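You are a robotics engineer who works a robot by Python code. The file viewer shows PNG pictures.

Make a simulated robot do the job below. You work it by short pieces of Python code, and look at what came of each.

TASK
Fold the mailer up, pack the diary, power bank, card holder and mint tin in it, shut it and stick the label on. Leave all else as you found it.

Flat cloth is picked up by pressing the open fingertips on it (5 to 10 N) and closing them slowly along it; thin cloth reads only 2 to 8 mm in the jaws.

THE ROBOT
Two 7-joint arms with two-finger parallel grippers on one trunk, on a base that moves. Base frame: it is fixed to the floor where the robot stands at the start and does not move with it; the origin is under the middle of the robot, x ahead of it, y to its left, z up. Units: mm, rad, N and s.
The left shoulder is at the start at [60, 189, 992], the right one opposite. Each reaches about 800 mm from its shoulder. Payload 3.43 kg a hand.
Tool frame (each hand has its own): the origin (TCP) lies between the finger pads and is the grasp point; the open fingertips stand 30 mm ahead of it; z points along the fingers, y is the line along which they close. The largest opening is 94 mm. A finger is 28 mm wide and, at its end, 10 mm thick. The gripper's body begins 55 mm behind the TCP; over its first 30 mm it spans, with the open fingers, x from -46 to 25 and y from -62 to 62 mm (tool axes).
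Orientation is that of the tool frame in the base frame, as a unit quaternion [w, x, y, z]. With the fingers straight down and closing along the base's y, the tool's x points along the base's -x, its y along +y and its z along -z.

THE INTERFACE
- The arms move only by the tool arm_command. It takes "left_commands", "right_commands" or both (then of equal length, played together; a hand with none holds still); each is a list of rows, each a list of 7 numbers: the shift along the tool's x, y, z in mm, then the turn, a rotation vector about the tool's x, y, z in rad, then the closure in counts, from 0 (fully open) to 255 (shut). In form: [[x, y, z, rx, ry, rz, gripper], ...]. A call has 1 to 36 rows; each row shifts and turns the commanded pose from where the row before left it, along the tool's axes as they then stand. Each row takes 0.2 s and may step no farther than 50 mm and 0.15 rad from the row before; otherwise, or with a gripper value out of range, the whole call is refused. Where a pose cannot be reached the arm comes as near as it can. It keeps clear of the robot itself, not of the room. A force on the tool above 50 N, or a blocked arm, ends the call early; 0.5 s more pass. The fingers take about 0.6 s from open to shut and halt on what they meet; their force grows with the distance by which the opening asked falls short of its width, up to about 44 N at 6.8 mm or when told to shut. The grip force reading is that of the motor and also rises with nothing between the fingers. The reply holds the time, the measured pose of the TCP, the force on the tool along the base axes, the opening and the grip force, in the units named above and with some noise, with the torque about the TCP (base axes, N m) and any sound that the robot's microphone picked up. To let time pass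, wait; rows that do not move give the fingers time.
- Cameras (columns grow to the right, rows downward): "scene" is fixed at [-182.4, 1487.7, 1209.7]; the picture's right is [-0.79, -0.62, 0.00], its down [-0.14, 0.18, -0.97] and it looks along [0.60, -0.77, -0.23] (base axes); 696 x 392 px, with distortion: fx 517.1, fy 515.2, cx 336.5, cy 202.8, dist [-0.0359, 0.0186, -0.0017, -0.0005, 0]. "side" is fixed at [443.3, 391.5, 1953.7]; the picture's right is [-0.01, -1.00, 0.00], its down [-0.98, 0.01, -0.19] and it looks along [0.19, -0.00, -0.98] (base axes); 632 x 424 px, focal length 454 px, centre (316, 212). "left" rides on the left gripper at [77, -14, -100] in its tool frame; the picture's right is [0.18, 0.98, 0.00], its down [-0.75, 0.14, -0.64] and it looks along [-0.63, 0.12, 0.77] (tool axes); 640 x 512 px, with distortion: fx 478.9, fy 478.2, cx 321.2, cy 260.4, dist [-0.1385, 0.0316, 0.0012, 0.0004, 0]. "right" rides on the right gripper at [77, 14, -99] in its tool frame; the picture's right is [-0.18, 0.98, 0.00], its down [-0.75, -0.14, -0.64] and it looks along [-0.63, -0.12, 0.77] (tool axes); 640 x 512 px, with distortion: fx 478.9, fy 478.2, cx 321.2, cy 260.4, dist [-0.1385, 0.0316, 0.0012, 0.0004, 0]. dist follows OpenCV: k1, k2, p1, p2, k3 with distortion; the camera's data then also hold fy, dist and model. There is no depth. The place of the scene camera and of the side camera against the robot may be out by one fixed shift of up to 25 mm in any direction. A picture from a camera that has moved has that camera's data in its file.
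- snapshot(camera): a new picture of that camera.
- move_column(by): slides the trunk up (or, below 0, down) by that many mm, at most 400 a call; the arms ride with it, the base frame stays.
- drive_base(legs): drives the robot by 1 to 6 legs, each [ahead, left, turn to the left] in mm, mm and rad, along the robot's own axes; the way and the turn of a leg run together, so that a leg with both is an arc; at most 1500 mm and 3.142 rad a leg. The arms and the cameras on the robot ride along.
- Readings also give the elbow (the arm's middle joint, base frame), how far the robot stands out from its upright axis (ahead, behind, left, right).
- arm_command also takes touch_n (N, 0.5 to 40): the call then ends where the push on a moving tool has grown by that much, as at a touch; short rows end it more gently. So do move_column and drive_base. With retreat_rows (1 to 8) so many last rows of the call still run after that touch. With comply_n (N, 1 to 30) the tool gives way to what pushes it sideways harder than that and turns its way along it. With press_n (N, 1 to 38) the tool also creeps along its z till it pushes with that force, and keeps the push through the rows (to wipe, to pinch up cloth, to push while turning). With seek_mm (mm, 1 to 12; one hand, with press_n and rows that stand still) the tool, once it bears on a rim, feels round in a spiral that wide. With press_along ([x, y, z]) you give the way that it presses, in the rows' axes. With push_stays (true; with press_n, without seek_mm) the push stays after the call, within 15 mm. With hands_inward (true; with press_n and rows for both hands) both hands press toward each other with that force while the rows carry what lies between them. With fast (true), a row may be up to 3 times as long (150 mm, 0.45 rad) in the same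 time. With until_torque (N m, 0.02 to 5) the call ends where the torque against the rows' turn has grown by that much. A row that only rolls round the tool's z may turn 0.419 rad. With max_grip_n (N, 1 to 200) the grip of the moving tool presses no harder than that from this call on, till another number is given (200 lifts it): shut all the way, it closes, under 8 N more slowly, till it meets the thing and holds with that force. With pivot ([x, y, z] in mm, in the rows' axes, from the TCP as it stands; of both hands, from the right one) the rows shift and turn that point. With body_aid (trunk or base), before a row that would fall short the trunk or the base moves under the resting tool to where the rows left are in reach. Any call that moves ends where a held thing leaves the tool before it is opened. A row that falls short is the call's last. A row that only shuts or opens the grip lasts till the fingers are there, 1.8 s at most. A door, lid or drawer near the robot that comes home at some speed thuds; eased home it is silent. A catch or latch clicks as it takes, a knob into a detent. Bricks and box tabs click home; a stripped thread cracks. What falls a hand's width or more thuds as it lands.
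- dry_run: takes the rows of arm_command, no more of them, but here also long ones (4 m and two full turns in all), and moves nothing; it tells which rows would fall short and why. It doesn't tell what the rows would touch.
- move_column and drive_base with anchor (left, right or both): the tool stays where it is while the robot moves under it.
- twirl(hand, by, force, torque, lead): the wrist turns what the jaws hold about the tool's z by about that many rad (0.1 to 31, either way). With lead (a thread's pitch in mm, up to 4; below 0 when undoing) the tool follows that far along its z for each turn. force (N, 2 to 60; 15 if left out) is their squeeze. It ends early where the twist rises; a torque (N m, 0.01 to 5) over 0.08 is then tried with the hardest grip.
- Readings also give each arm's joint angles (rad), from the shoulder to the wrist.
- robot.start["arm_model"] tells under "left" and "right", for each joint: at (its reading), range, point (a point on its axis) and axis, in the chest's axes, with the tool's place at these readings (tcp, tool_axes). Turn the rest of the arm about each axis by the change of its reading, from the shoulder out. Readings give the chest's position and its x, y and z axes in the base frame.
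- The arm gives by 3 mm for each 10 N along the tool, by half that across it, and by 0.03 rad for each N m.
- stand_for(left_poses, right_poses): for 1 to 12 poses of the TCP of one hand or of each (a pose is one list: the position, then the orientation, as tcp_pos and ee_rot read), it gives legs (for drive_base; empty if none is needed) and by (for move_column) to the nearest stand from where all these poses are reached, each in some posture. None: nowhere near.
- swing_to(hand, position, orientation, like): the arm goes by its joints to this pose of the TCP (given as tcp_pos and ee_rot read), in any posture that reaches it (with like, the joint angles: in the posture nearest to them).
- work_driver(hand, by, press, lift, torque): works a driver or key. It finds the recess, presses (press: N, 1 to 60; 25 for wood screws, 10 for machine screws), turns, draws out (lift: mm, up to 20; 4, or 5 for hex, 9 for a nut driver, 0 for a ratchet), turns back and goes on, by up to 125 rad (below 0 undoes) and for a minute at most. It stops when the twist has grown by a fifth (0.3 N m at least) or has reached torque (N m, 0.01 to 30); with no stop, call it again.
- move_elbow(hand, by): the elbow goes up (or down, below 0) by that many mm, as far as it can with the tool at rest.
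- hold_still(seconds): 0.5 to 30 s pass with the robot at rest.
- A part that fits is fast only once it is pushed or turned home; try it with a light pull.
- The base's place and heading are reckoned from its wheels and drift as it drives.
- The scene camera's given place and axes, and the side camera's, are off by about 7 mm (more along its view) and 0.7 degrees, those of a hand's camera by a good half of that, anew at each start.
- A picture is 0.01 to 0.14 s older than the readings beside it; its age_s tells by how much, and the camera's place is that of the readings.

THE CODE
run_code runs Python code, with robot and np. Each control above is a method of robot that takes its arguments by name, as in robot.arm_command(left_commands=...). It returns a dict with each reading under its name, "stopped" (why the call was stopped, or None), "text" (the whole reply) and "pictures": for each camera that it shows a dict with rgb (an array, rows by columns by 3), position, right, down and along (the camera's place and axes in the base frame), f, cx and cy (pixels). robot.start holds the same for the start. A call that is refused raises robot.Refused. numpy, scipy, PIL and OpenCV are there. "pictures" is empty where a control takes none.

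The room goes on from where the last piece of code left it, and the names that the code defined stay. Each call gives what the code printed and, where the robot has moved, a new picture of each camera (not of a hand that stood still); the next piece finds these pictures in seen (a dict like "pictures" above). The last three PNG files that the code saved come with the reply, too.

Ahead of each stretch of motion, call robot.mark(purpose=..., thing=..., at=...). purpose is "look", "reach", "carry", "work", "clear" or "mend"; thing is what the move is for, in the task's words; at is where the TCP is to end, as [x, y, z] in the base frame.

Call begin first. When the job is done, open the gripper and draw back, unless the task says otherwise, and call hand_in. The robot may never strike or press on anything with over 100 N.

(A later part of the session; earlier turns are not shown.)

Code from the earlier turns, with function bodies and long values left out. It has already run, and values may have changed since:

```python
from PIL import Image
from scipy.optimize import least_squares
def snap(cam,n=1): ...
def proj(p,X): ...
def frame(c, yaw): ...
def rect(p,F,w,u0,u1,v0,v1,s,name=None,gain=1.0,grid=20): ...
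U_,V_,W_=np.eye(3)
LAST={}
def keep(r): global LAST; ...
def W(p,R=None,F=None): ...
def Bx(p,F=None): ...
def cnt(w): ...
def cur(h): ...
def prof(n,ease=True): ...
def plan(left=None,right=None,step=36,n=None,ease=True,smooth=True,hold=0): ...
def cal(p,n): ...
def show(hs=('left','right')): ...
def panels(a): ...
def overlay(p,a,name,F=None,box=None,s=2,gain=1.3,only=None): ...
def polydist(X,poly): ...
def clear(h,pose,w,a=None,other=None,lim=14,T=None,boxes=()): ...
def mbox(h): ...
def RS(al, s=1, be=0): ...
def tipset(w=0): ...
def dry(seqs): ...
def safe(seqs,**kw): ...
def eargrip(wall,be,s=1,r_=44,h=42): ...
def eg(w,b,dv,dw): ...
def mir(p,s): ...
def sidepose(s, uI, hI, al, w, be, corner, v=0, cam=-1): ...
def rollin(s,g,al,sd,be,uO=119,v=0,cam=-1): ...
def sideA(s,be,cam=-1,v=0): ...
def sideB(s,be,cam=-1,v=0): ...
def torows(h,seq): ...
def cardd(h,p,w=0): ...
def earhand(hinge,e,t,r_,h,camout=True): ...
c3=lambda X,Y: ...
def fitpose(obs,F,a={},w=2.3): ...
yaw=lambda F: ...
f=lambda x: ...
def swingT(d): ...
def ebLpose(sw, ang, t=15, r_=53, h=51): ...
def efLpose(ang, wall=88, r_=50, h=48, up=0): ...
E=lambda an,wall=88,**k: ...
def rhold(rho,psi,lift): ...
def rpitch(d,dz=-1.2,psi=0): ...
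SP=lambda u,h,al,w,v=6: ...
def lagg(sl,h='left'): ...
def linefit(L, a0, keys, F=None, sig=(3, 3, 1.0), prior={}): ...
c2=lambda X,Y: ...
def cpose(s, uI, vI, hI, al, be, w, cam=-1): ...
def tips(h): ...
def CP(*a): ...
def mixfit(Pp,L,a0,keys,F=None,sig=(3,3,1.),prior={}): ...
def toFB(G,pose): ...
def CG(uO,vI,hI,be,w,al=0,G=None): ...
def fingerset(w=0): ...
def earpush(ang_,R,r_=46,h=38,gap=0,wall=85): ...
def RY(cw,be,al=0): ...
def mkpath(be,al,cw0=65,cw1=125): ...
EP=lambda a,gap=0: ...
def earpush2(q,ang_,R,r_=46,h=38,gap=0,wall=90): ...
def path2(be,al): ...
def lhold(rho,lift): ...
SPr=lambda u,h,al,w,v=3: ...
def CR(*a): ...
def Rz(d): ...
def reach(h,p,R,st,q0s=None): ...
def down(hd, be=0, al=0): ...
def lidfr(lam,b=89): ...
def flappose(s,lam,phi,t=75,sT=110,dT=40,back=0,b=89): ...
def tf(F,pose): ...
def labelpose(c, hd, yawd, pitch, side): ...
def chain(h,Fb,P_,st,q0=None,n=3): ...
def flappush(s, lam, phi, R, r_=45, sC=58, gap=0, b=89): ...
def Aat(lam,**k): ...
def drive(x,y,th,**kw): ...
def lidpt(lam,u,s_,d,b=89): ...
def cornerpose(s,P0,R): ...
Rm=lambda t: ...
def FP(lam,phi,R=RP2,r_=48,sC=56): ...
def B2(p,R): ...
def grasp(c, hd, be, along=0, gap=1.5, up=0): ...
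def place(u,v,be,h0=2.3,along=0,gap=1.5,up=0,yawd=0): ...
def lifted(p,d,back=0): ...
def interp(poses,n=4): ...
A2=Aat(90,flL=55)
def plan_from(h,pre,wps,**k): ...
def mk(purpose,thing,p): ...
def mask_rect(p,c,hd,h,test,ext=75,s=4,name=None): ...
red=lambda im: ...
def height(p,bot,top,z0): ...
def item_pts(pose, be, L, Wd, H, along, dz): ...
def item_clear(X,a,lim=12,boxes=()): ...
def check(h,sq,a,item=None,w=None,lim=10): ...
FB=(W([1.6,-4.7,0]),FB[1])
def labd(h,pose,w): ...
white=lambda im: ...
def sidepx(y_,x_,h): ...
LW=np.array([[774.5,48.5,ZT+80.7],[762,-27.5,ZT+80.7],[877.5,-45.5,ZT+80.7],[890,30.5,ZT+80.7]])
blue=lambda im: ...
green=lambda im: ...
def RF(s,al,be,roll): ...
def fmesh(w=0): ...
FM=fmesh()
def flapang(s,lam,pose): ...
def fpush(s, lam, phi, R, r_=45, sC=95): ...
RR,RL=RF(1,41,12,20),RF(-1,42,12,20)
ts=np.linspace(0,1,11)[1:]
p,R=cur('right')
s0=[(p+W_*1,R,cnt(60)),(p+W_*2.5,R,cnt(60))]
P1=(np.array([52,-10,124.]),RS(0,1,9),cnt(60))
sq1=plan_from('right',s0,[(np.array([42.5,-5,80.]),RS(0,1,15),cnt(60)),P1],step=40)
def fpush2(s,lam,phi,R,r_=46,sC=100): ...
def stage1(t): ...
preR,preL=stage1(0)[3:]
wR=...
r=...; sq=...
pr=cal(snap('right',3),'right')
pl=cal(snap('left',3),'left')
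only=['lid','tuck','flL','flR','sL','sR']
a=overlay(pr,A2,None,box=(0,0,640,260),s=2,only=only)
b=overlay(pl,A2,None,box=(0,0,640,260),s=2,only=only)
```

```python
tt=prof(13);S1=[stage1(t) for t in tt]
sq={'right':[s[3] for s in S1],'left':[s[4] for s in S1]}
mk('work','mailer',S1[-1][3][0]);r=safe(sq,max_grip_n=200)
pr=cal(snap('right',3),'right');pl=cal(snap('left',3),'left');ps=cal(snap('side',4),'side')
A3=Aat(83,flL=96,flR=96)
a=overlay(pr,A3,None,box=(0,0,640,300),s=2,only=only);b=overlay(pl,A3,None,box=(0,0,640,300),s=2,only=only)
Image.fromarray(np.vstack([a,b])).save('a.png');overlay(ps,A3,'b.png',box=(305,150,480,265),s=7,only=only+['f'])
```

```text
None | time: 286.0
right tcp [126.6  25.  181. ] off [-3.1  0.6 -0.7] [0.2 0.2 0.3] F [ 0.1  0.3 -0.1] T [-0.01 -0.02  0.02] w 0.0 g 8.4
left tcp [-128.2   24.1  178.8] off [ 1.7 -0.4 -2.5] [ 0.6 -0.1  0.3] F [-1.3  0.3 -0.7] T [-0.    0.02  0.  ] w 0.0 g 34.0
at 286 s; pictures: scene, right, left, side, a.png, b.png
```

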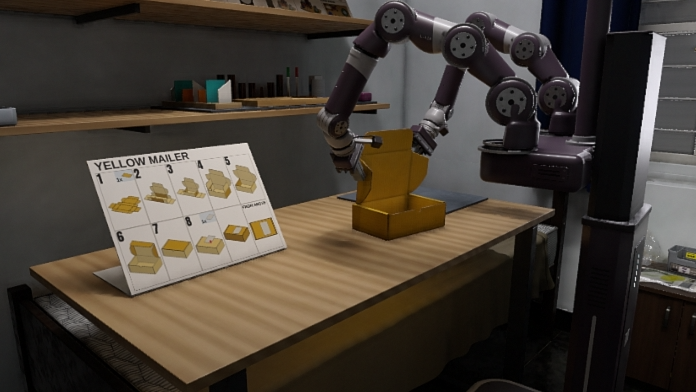

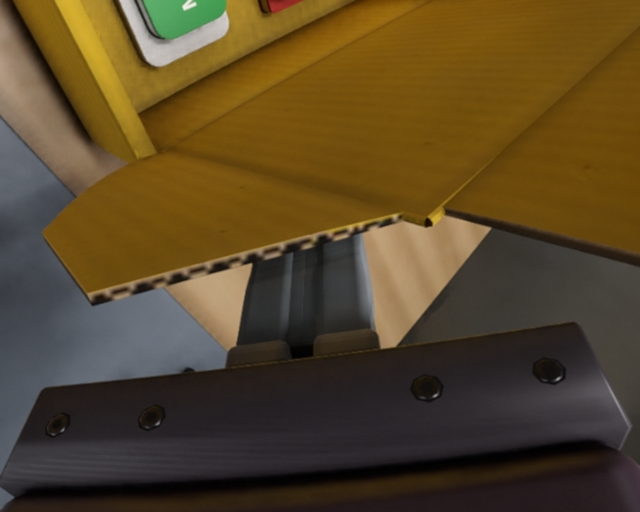

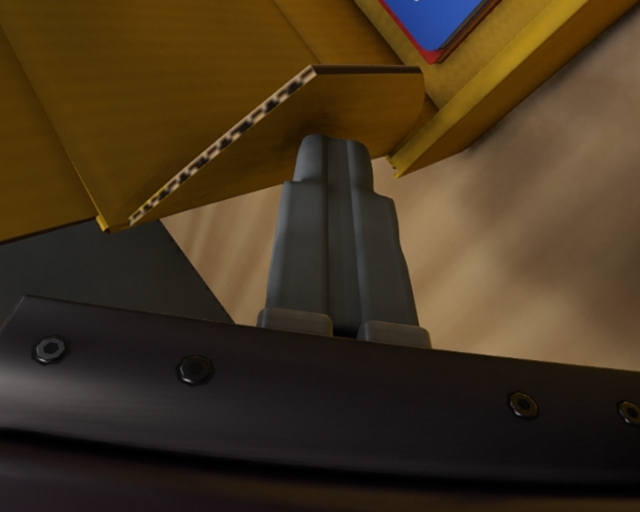

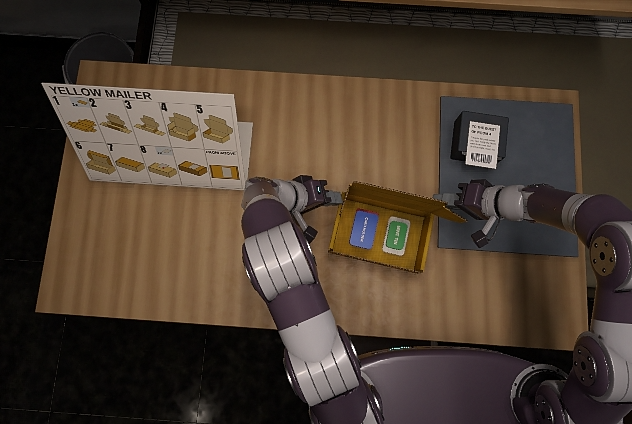

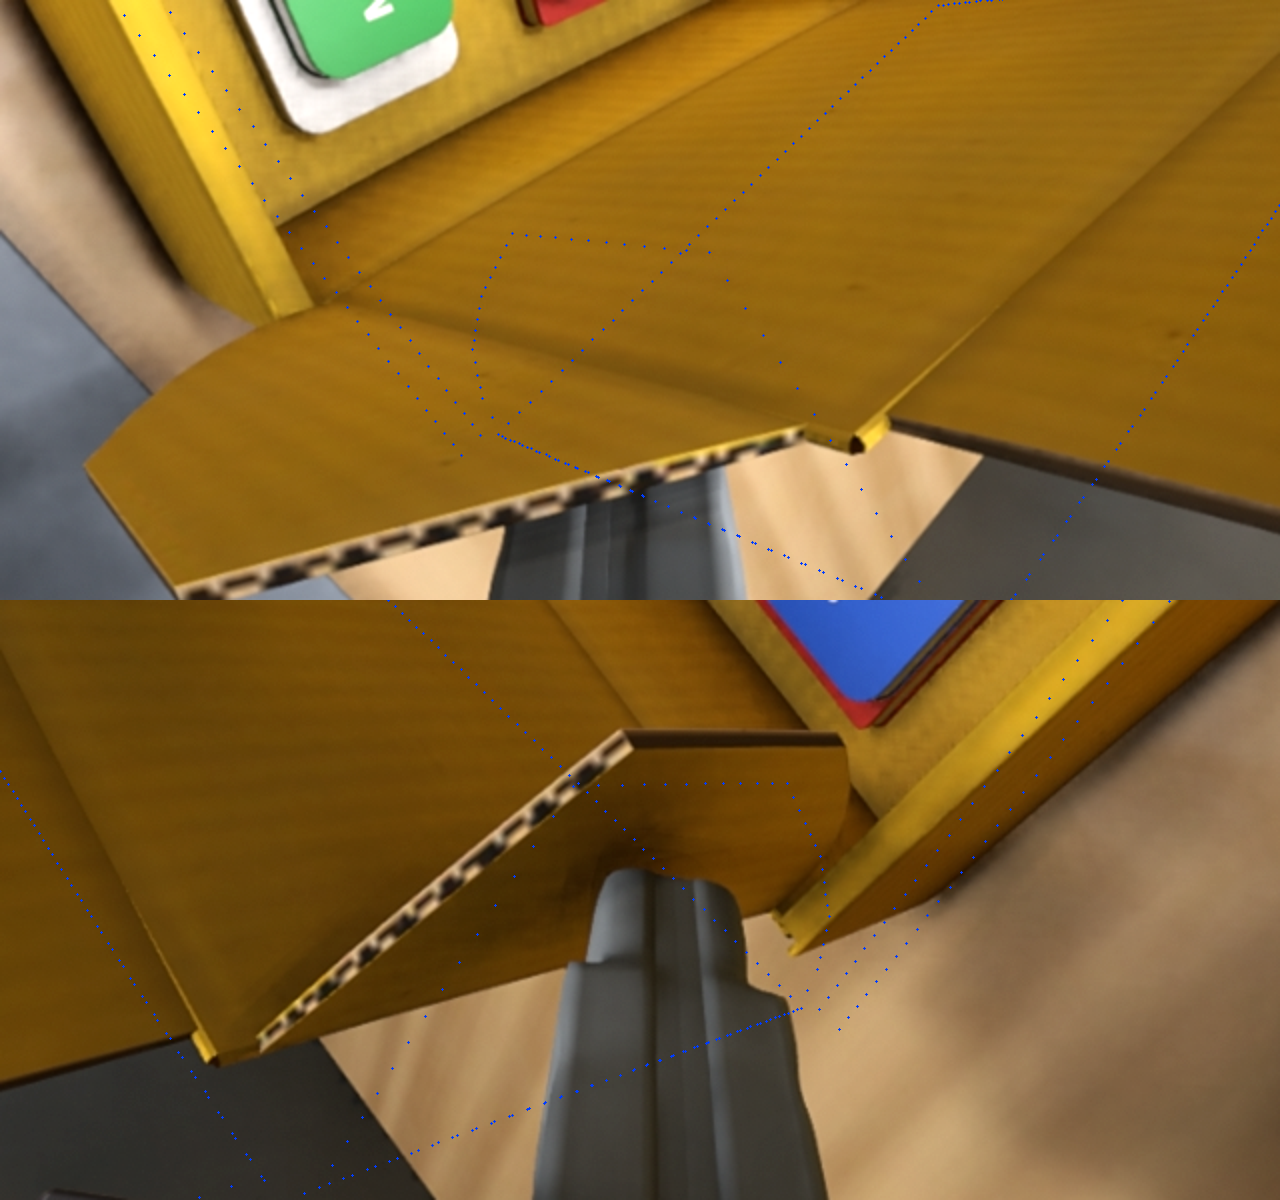

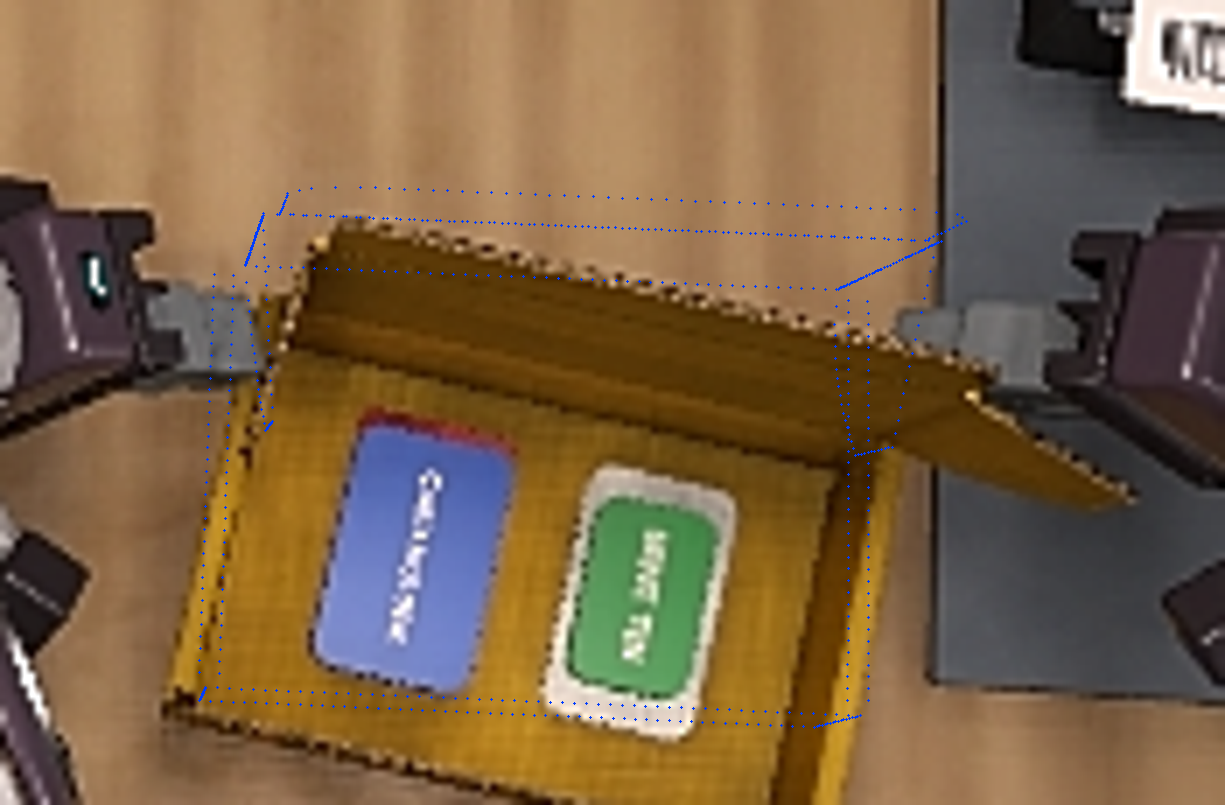

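```python
a=rect(pr,FB,75,60,160,-60,60,6,None,1.3,10);b=rect(pl,FB,75,-160,-60,-20,100,6,None,1.3,10)
c=rect(pr,FB,2.3,30,130,-60,60,6,None,1.3,10);d=rect(pl,FB,2.3,-140,-40,-20,100,6,None,1.3,10)
Image.fromarray(np.vstack([np.hstack([b,a]),np.hstack([d,c])])).save('a.png')
rect(ps,FB,75,-170,200,-160,110,3,'b.png',1.3,20)
```

```text
at 286 s; pictures: a.png, b.png
```

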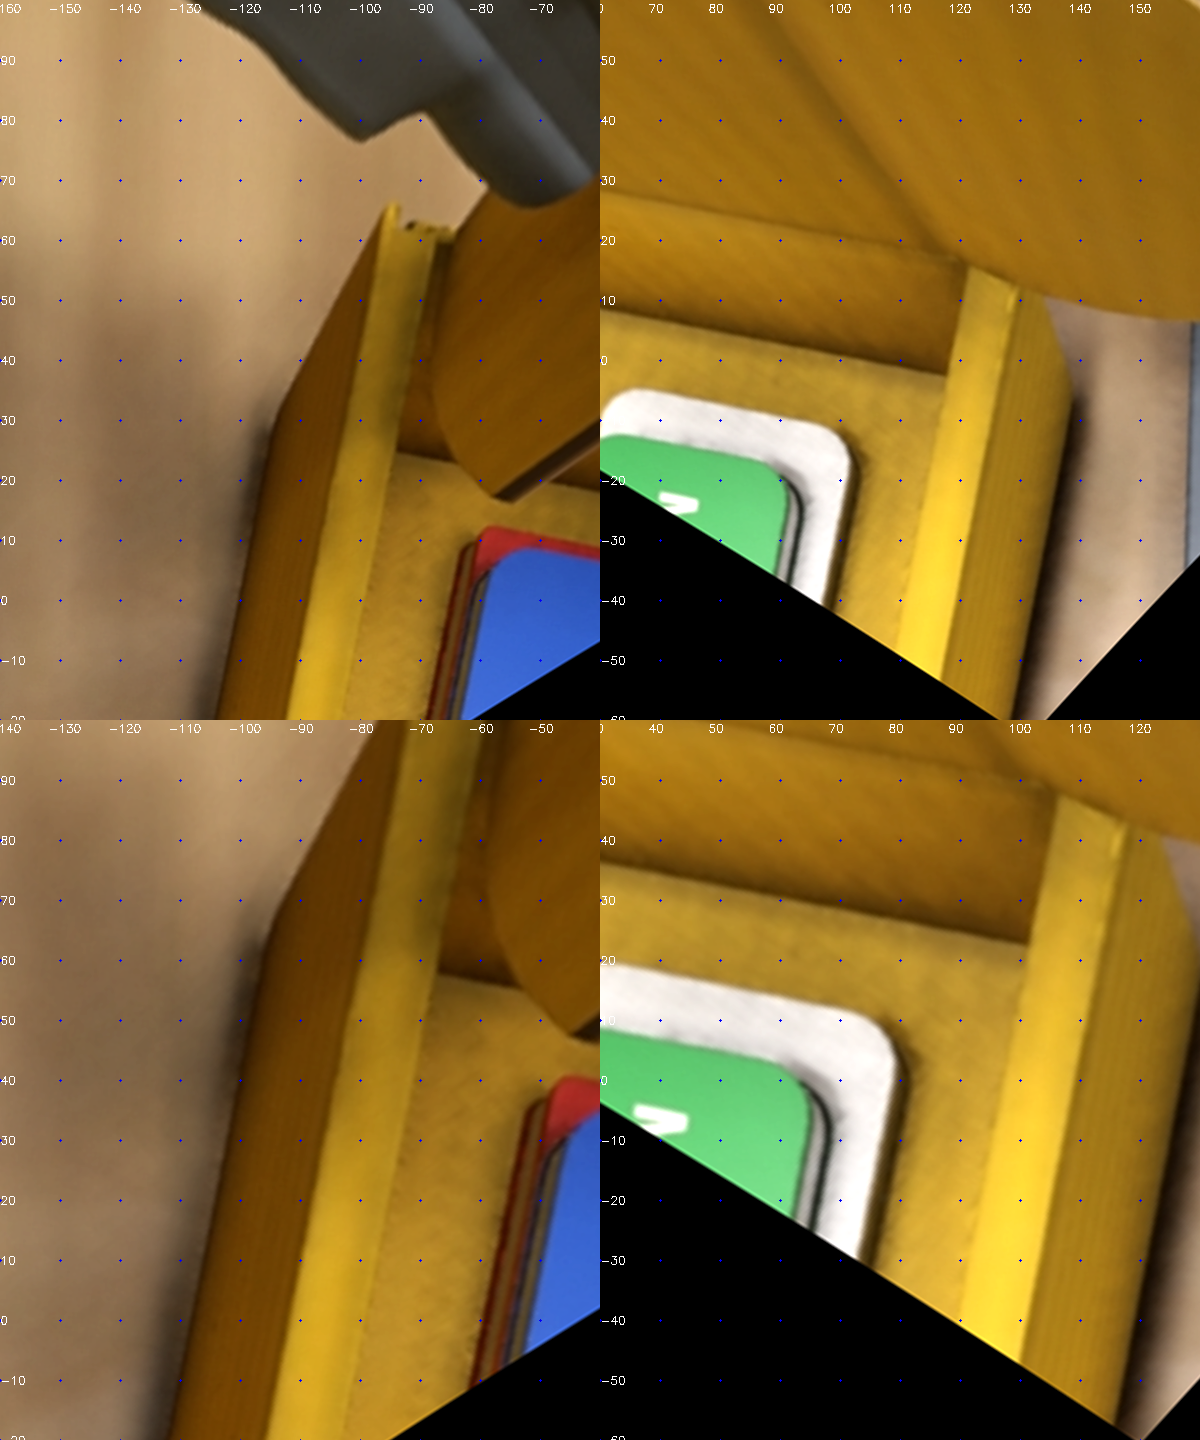

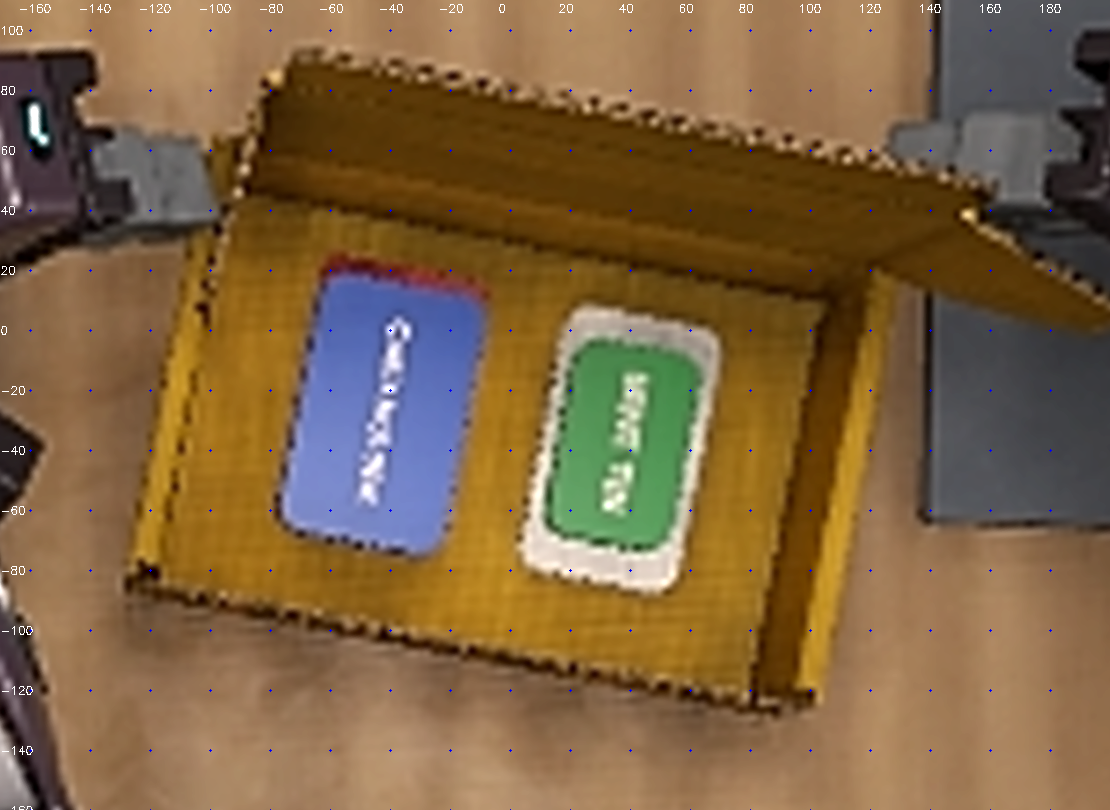

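```python
FB0=FB
FB=frame(W([3.2,-31,0]),np.arctan2(FB[1][1,1],FB[1][0,1])+np.radians(-11.4))
LAB=np.array([Bx(x) for x in LW]);BOXES=[]
def flpt(s,lam,phi,d,sc):
    H,S,Dn=lidfr(lam);f=np.radians(phi);return H+s*105*U_+S*sc+(s*U_*np.cos(f)+Dn*np.sin(f))*d
def fitlid(obs,x0=(80,20,92),free=True):
    def f(x):
        o=[]
        for p,s,d,sc,uv in obs:
            X=flpt(s,x[0],x[1] if s>0 else x[2],d,sc);o+=list(proj(p,W(X+[x[3],x[4],x[5]]))[0]-uv)
        return np.r_[o,np.array(x[3:])*(1.5 if free else 50)]
    s=least_squares(f,list(x0)+[0,0,0],loss='soft_l1',f_scale=2);print(s.x.round(1),s.fun.round(0));return s.x
x=fitlid([(pr,1,63,115.7,(90,299)),(pr,1,63,64.7,(43,232)),(pr,1,0,144.2,(429,219)),(pr,1,0,0,(165,152)),(pl,-1,63,115.7,(314,70)),(pl,-1,63,64.7,(421,70)),(pl,-1,0,144.2,(106,227))])
A3=Aat(x[0],flR=x[1],flL=x[2])
a=overlay(pr,A3,None,box=(0,0,640,330),s=2,only=only);b=overlay(pl,A3,None,box=(0,0,640,260),s=2,only=only)
Image.fromarray(np.vstack([a,b])).save('a.png')
show();print(flapang(-1,x[0],mbox('left')),flapang(1,x[0],mbox('right')))
r=keep(robot.hold_still(seconds=0.5));show()
```

```text
[84.  16.1 87.7 -1.6 -3.2  0.8] [-1. -1. -1.  3.  3.  8.  0.  1.  2. -1.  0. -0. 10. 10. -2. -5.  1.]
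left tcp [-139.7   28.1  178.8] off [ 1.7 -0.1 -2.5] [0.6 0.  0.3] F [-1.3 -0.  -0.7] T [-0.    0.02  0.  ] w 0.0 g 34.0
right tcp [109.9  79.3 181. ] off [-3.1 -0.  -0.7] [0.1 0.2 0.3] F [ 0.   0.3 -0.1] T [-0.01 -0.02  0.02] w 0.0 g 8.4
code179:17: RuntimeWarning: invalid value encountered in arcsin
  ps_=np.degrees(np.arctan2(b,a)+np.arcsin(1.15/r));ps_[~ok]=-999;i=ps_.argmax()
(np.float64(84.0), 39, 95, [14.0, -9.0, 28.0]) (np.float64(nan), 1, 98, [14.0, -4.0, 10.0])
left tcp [-140.    28.2  178.9] off [ 1.5  0.1 -2.4] [0.6 0.  0.3] Fm [-0.8 -0.1  0.1] T [ 0.02  0.07 -0.01] w 0.0 g 33.7
right tcp [109.9  79.4 180.9] off [-3.2  0.1 -0.8] [0.1 0.2 0.3] Fm [0.1 0.8 0.6] T [0.01 0.01 0.  ] w 0.0 g 8.1
at 287 s; pictures: scene, side, a.png
```

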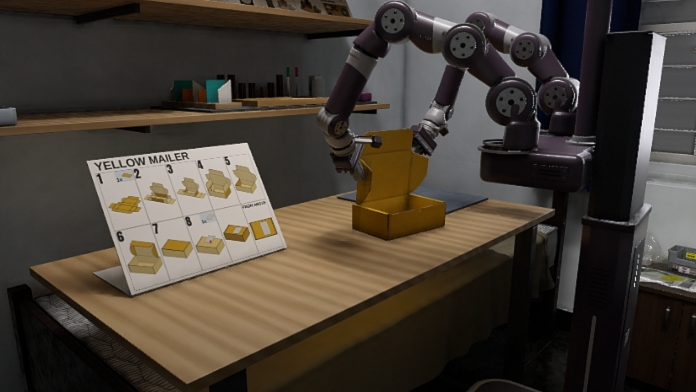

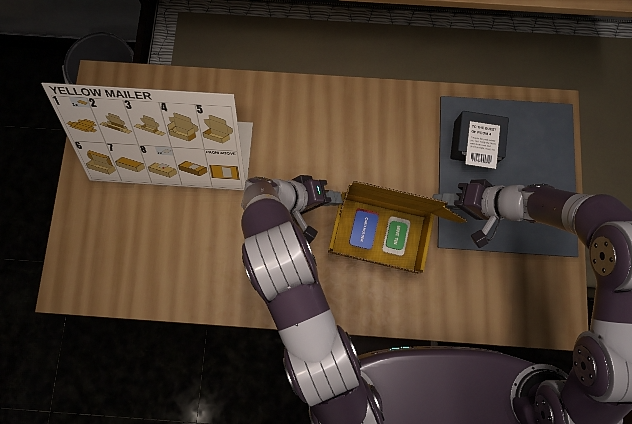

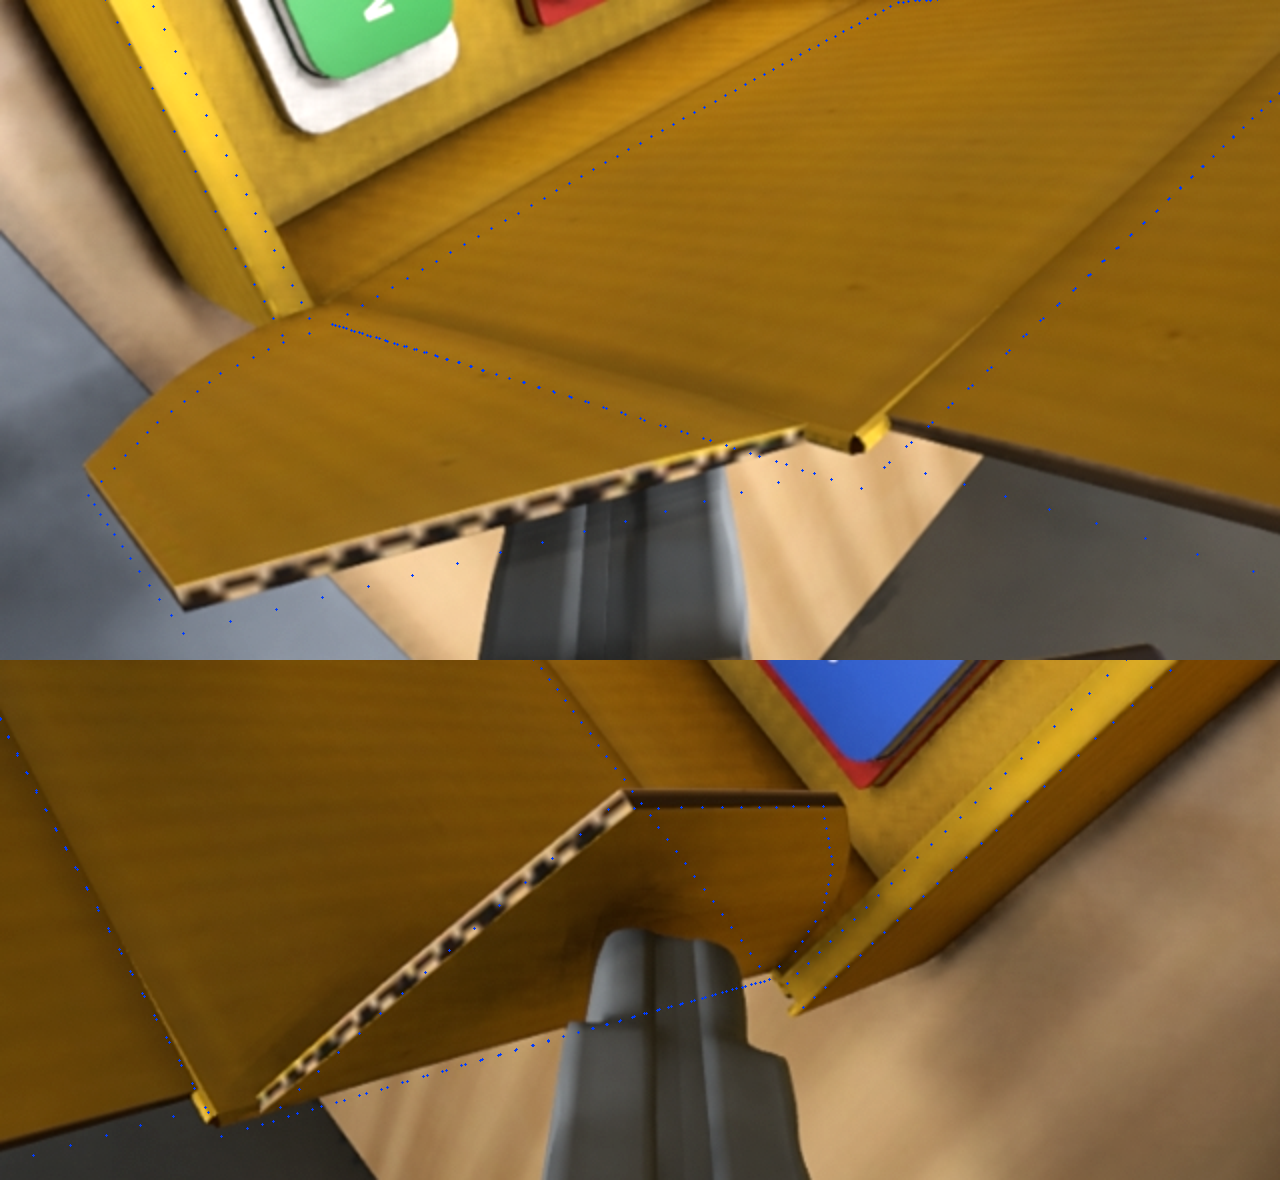

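```python
RC=Rz(11.4)@RF(1,41,12,-7)
xh=RC[:,0];print('tip edge normal',np.degrees(np.arctan2(xh[0],-xh[1])).round(1),RC[:,1].round(2))
DV=np.array([0,-2.5,0])
def edgepush(lam,phi,sC=100,off=0):
    H,S,Dn=lidfr(lam);f=np.radians(phi);e=U_*np.cos(f)+Dn*np.sin(f);n=U_*np.sin(f)-Dn*np.cos(f)
    a=min(phi,72)
    if phi<=72: return flpt(1,lam,phi,63,sC)+DV+n*1.15+off*np.array([.96,.28,0])-RC@[0,9,28],RC,255
    return flpt(1,lam,phi,49-3*(phi-72)/24,sC)+DV+n*1.15-RC@[-14,9,28],RC,255
def fdist(pose,A,names):
    X=FM@pose[1].T+pose[0];P_=panels(A);return [round(polydist(X,P_[n]).min()) for n in names]
for ph in(16,25,40,55,70,75,85,96):
    q=edgepush(84,ph);q0=(q[0]-DV,q[1]);print(ph,q[0].round(1),flapang(1,84,q0),[c for c in clear('right',q,0,Aat(84,flR=ph,flL=88),lim=12) if not(c[0]=='f' and '/fl' in c)])
p,R=cur('right');preC_=edgepush(84,15,off=11)
wR=[(p+[6,10,0],R),(np.array([165,84,182.]),Rz(11.4)@RF(1,41,12,8)),(preC_[0]+[6,20,0],RC),preC_]
sq=plan(right=wR,step=26);A3=Aat(84,flR=16,flL=88)
for s in sq['right']: print(s[0].round(0),fdist((s[0]-DV,s[1]),A3,['flR','lid','tuck']))
print(dry({'right':sq['right']+[edgepush(84,ph) for ph in(25,40,55,70,85,96)]+[edgepush(l,96) for l in(70,55,40)]}))
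for l in(45,41,38): print(l,fdist(edgepush(l,96),Aat(l,flR=96),['sR','oR']),edgepush(l,96)[0].round(0))
```

```text
tip edge normal 16.9 [-0.68 -0.4   0.61]
16 [190.9  48.6 186.8] (np.float64(14.5), 62, 102, [-2.0, 10.0, 27.0]) []
25 [187.6  39.4 185.8] (np.float64(23.6), 62, 102, [-2.0, 10.0, 27.0]) []
40 [179.   25.4 184.3] (np.float64(39.0), 61, 100, [-2.0, 9.0, 28.0]) []
55 [167.1  14.2 183.1] (np.float64(54.4), 61, 100, [-2.0, 9.0, 28.0]) []
70 [152.7   6.3 182.3] (np.float64(69.9), 61, 100, [-2.0, 9.0, 28.0]) []
75 [147.6   5.6 179.6] (np.float64(75.0), 49, 100, [-14.0, 9.0, 28.0]) []
85 [139.2   5.1 179.6] (np.float64(85.0), 47, 100, [-14.0, 9.0, 28.0]) []
96 [130.3   6.4 179.7] (np.float64(96.1), 46, 100, [-14.0, 9.0, 28.0]) []
[117.  88. 182.] [10, 10, 27]
[128.  89. 182.] [12, 12, 34]
[147.  87. 182.] [14, 20, 47]
[165.  84. 182.] [16, 36, 60]
[182.  82. 183.] [19, 54, 74]
[199.  79. 185.] [21, 70, 87]
[208.  74. 187.] [24, 77, 92]
[205.  63. 187.] [18, 72, 87]
[202.  53. 187.] [12, 68, 83]
True
45 [18, 18] [130. -41. 123.]
41 [12, 12] [130. -43. 116.]
38 [6, 6] [130. -45. 110.]
at 287 s; pictures: scene, side
```

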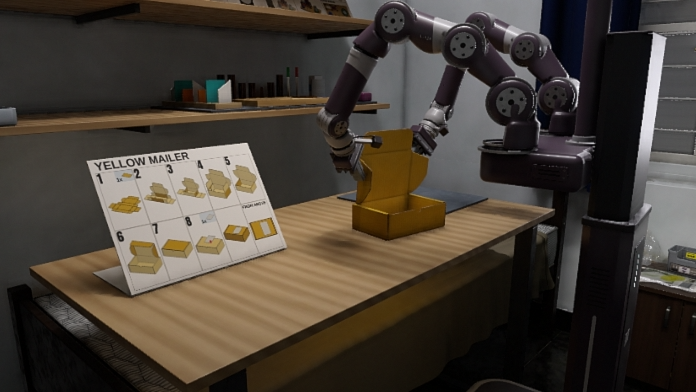

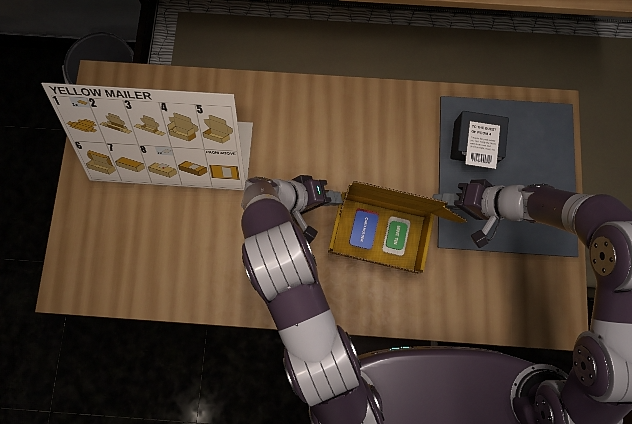

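```python
mk('mend','mailer',preC_[0]);r=safe(sq)
pr=cal(snap('right',3),'right');pl=cal(snap('left',3),'left')
a=overlay(pr,A3,None,box=(0,0,640,300),s=2,only=only);b=overlay(pl,A3,None,box=(0,0,640,260),s=2,only=only)
Image.fromarray(np.vstack([a,b])).save('a.png')
```

```text
None | time: 288.8
right tcp [201.2  52.8 186.9] off [-0.5  0.   0.1] [-0. -0. -0.] F [ 0.1 -0.3  0.4] T [-0.01  0.01  0.  ] w 0.0 g 7.8
at 289 s; pictures: scene, right, side, a.png
```

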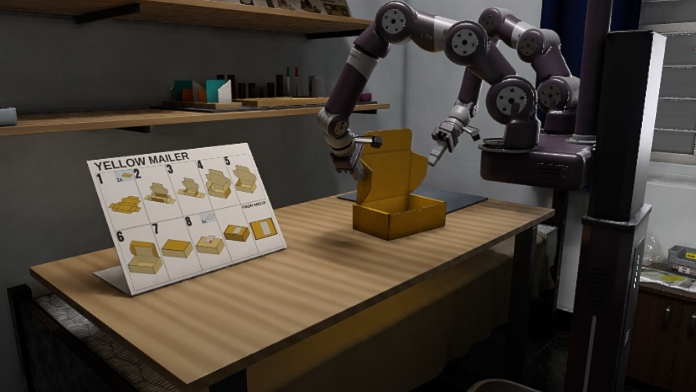

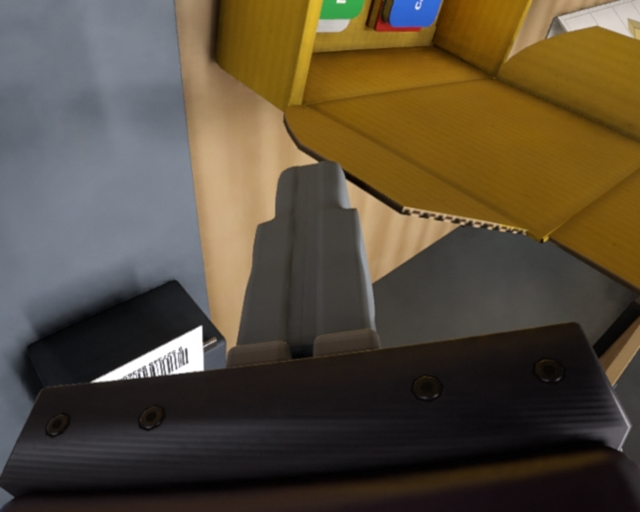

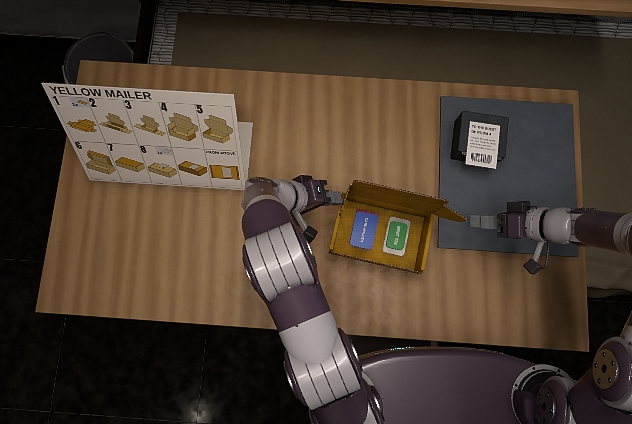

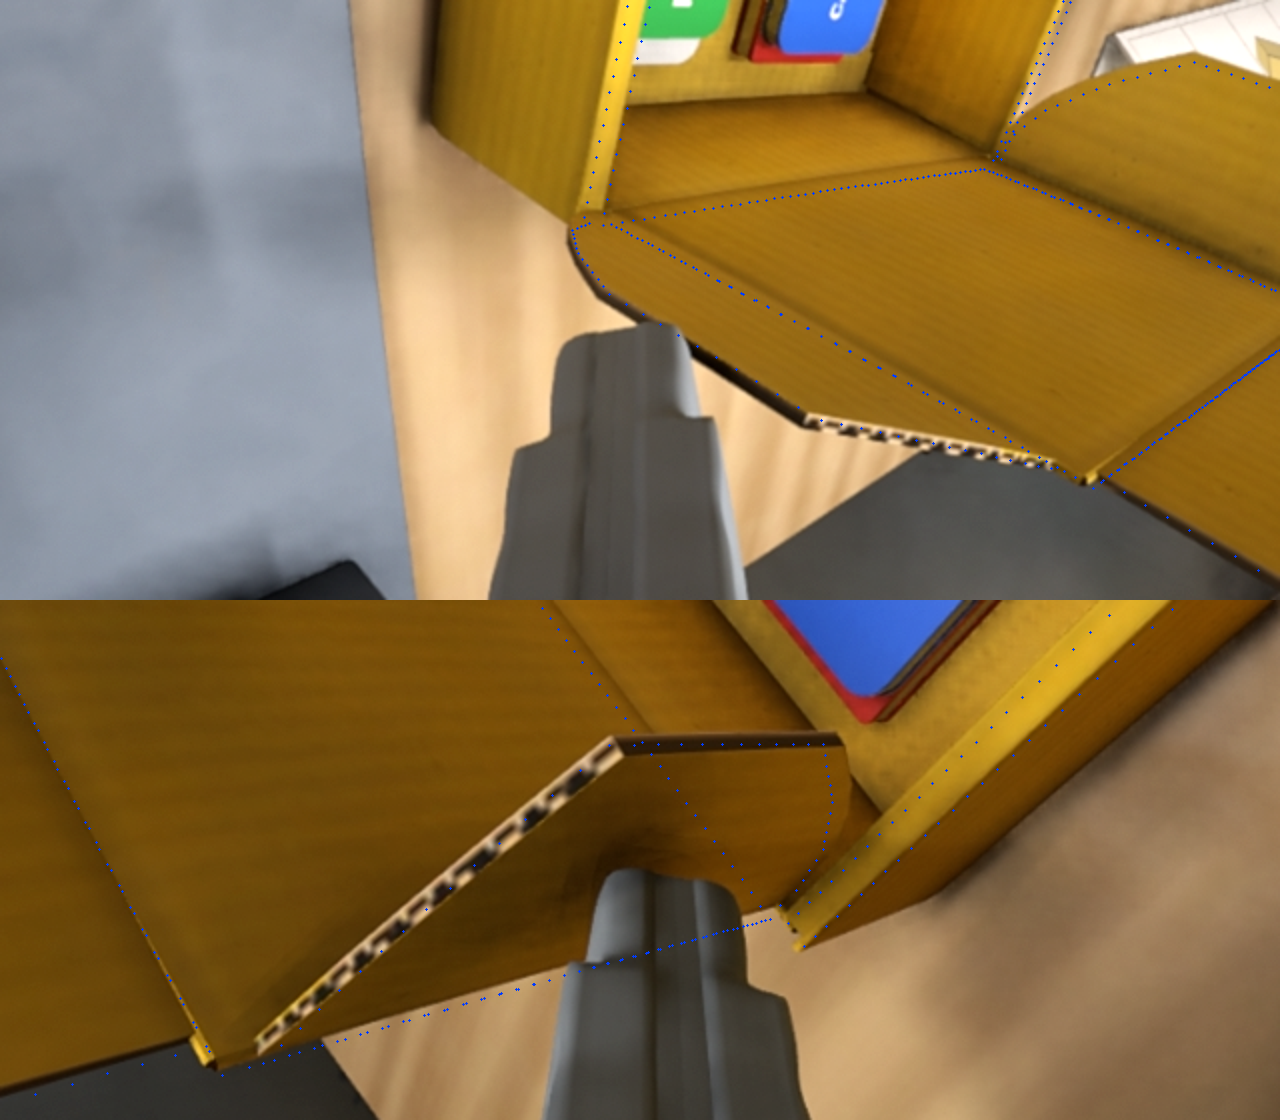

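```python
DV=np.array([0,-1.,0])
def arcseq(f,a,b,n): return [f(a+(b-a)*t) for t in prof(n)]
sq={'right':[edgepush(84,16,off=5),edgepush(84,17)]+[edgepush(84,ph) for ph in(23,31,40,48,53,55)]}
mk('work','mailer',edgepush(84,96)[0]);r=safe(sq)
def look2(A,h=300):
    global pr,pl
    pr=cal(snap('right',3),'right');pl=cal(snap('left',3),'left')
    a=overlay(pr,A,None,box=(0,0,640,h),s=2,only=only);b=overlay(pl,A,None,box=(0,0,640,h),s=2,only=only)
    Image.fromarray(np.vstack([a,b])).save('a.png')
look2(Aat(84,flR=55,flL=88));show(['left'])
```

```text
None | time: 290.8
right tcp [168.1  14.3 183.1] off [ 1.  -1.3 -0. ] [-0. -0. -0.] F [ 2.5 -1.1  1.7] T [ 0.   -0.02  0.02] w 0.0 g 8.1
left tcp [-139.6   28.2  179.1] off [ 1.8  0.1 -2.2] [0.6 0.  0.3] F [-1.3  0.6 -0.2] T [0.01 0.   0.02] w 0.0 g 34.3
at 291 s; pictures: scene, right, side, a.png
```

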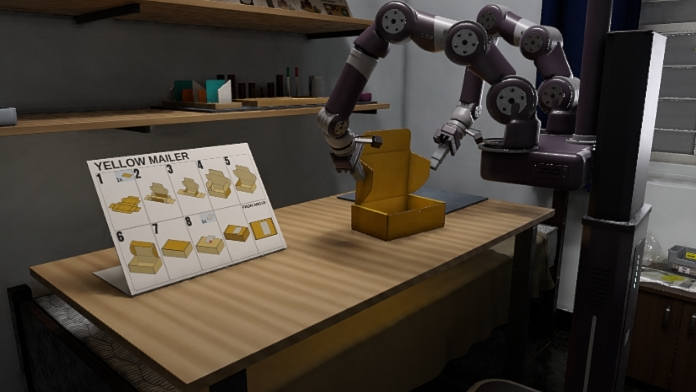

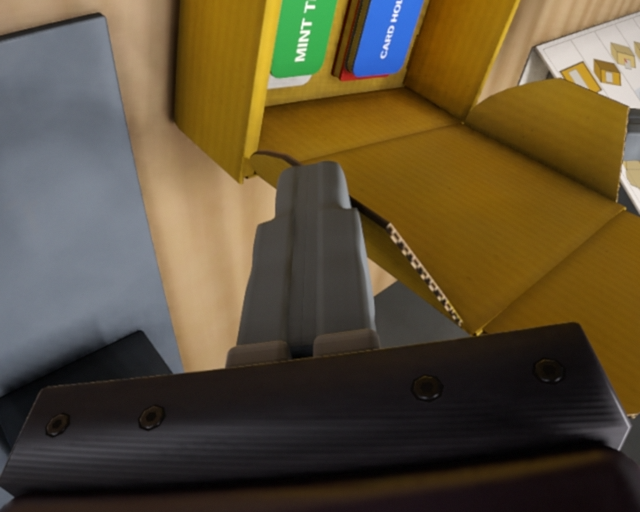

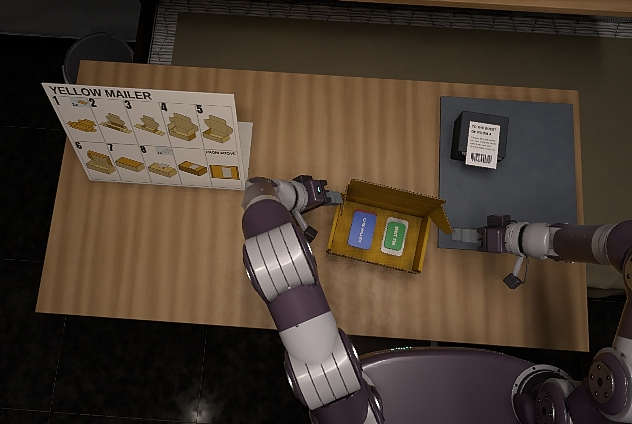

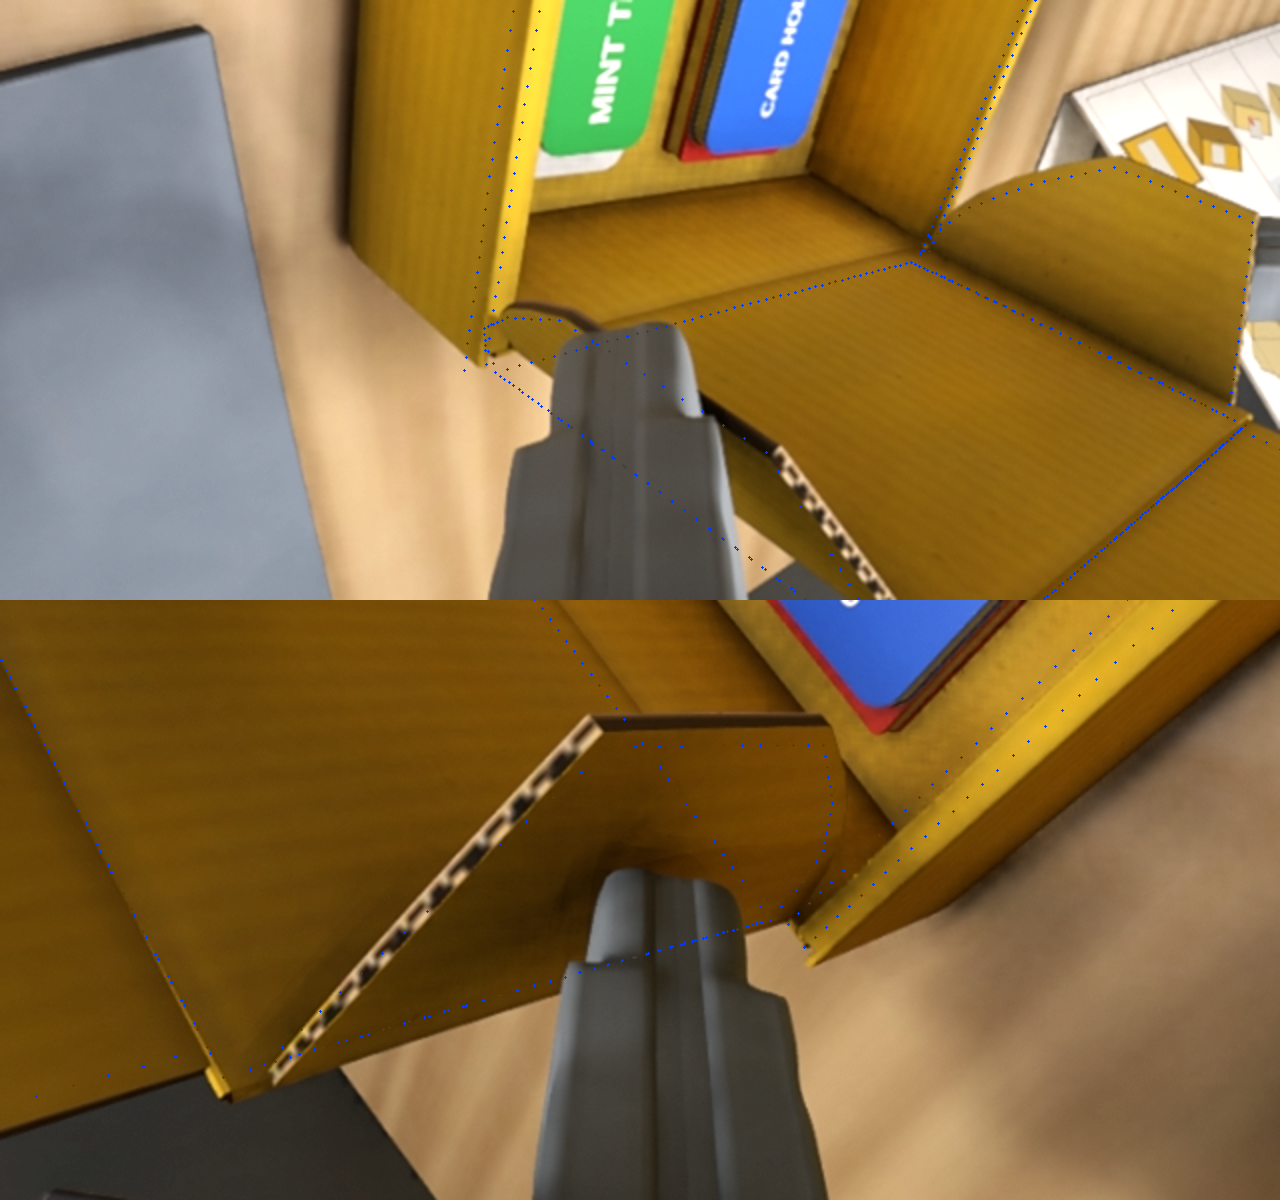

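```python
def fitall(obs,x0,upd=True):
    # obs: (picture, fn(lam,fR,fL)->box point or fixed point, pixel)
    global FB,LAB
    y0=np.arctan2(FB[1][1,1],FB[1][0,1]);F0=FB;mkF=lambda x:frame(W([x[0],x[1],0],F=F0),y0+np.radians(x[2]))
    def f(x):
        o=[]
        for p,g,uv in obs:
            X=W(g(*x[3:]) if callable(g) else g,F=mkF(x));d=np.linalg.norm(X-p['position'])
            o+=list((proj(p,X)[0]-uv)*d/p['f'])
        return np.r_[o,1e-3*(x[3:]-np.array(x0))]
    s=least_squares(f,[0,0,0]+list(x0),loss='soft_l1',f_scale=1);print(s.x.round(1),s.fun[:2*len(obs)].round(1))
    if upd: FB=mkF(s.x);LAB=np.array([Bx(x) for x in LW])
    return s.x
fR=lambda d,sc:(lambda l,a,b,*k:flpt(1,l,a,d,sc));fL=lambda d,sc:(lambda l,a,b,*k:flpt(-1,l,b,d,sc))
x=fitall([(pr,[117.2,75,75],c2(484,364)),(pr,[117.2,75,0],c2(349,241)),(pr,[-107.95,72.45,2.3],c2(809,174)),(pr,fR(63,115.7),c2(778,451)),(pr,fL(63,115.7),c2(1257,214)),(pr,fL(63,64.7),c2(1115,156)),(pr,fL(0,144.2),c2(1250,417)),
 (pl,[-117.2,75,75],c2(811,365)),(pl,[-117.2,75,0],c2(944,310)),(pl,fL(63,115.7),c2(597,121)),(pl,fL(63,64.7),c2(826,120)),(pl,fL(0,144.2),c2(226,494))],(84,53,95))
print(flapang(-1,x[3],mbox('left')),flapang(1,x[3],mbox('right')));show()
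```

```text
[-5.4 -4.4 -0.3 84.8 50.6 95. ] [-2.1 -0.  -2.8  0.  -4.3 -0.7 -0.7 -0.6 -1.   1.   0.   1.6 -0.1 -0.2
  2.3  0.8  4.4 -0.4  1.3 -0.3  0.2  0.1  3.4  0.8]
(np.float64(92.1), 36, 95, [14.0, -9.0, 28.0]) (np.float64(47.6), 61, 100, [-6.0, 9.0, 28.0])
left tcp [-134.4   32.   179.1] off [ 1.8  0.1 -2.2] [0.6 0.  0.3] F [-1.3  0.6 -0.2] T [0.01 0.   0.02] w 0.0 g 34.3
right tcp [173.4  19.5 183.1] off [ 1.  -1.3 -0. ] [-0. -0. -0.] F [ 2.5 -1.1  1.7] T [ 0.   -0.02  0.02] w 0.0 g 8.1
at 291 s; pictures: none, as the robot has not moved
```

```python
def edgepush2(lam,phi,sC=100):
    H,S,Dn=lidfr(lam);f=np.radians(phi);n=U_*np.sin(f)-Dn*np.cos(f)
    if phi<=72: return flpt(1,lam,phi,63,sC)+n*1.15-RC@[-5,9,28],RC,255
    return flpt(1,lam,phi,54-2*(phi-72)/24,sC)+n*1.15-RC@[-14,9,28]+W_*1.5*(96-phi)/24,RC,255
print(cur('right')[0],[edgepush2(85,ph)[0].round(0) for ph in(48,54,62,70,78,86,92,95)])
sq={'right':[edgepush2(85,ph) for ph in(54,62,70,78,86,92,95)]}
r=safe(sq)
look2(Aat(85,flR=95,flL=97));show(['left'])
```

```text
[172.43273156  20.79693811 183.13138434] [array([174.,  19., 183.]), array([169.,  14., 183.]), array([162.,  10., 182.]), array([154.,   6., 182.]), array([146.,   4., 181.]), array([139.,   4., 181.]), array([133.,   4., 180.]), array([131.,   4., 180.])]
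None | time: 292.5
right tcp [130.3   0.7 180.3] off [-0.2 -3.7  0.2] [-0.  -0.   0.2] F [ 1.8 -1.   2.3] T [-0.02 -0.05  0.02] w 0.0 g 8.6
left tcp [-134.6   32.2  179. ] off [ 1.6  0.3 -2.3] [0.6 0.  0.3] F [-0.8 -0.1  0.6] T [-0.01 -0.01 -0.02] w 0.0 g 34.3
at 293 s; pictures: scene, right, side, a.png
```

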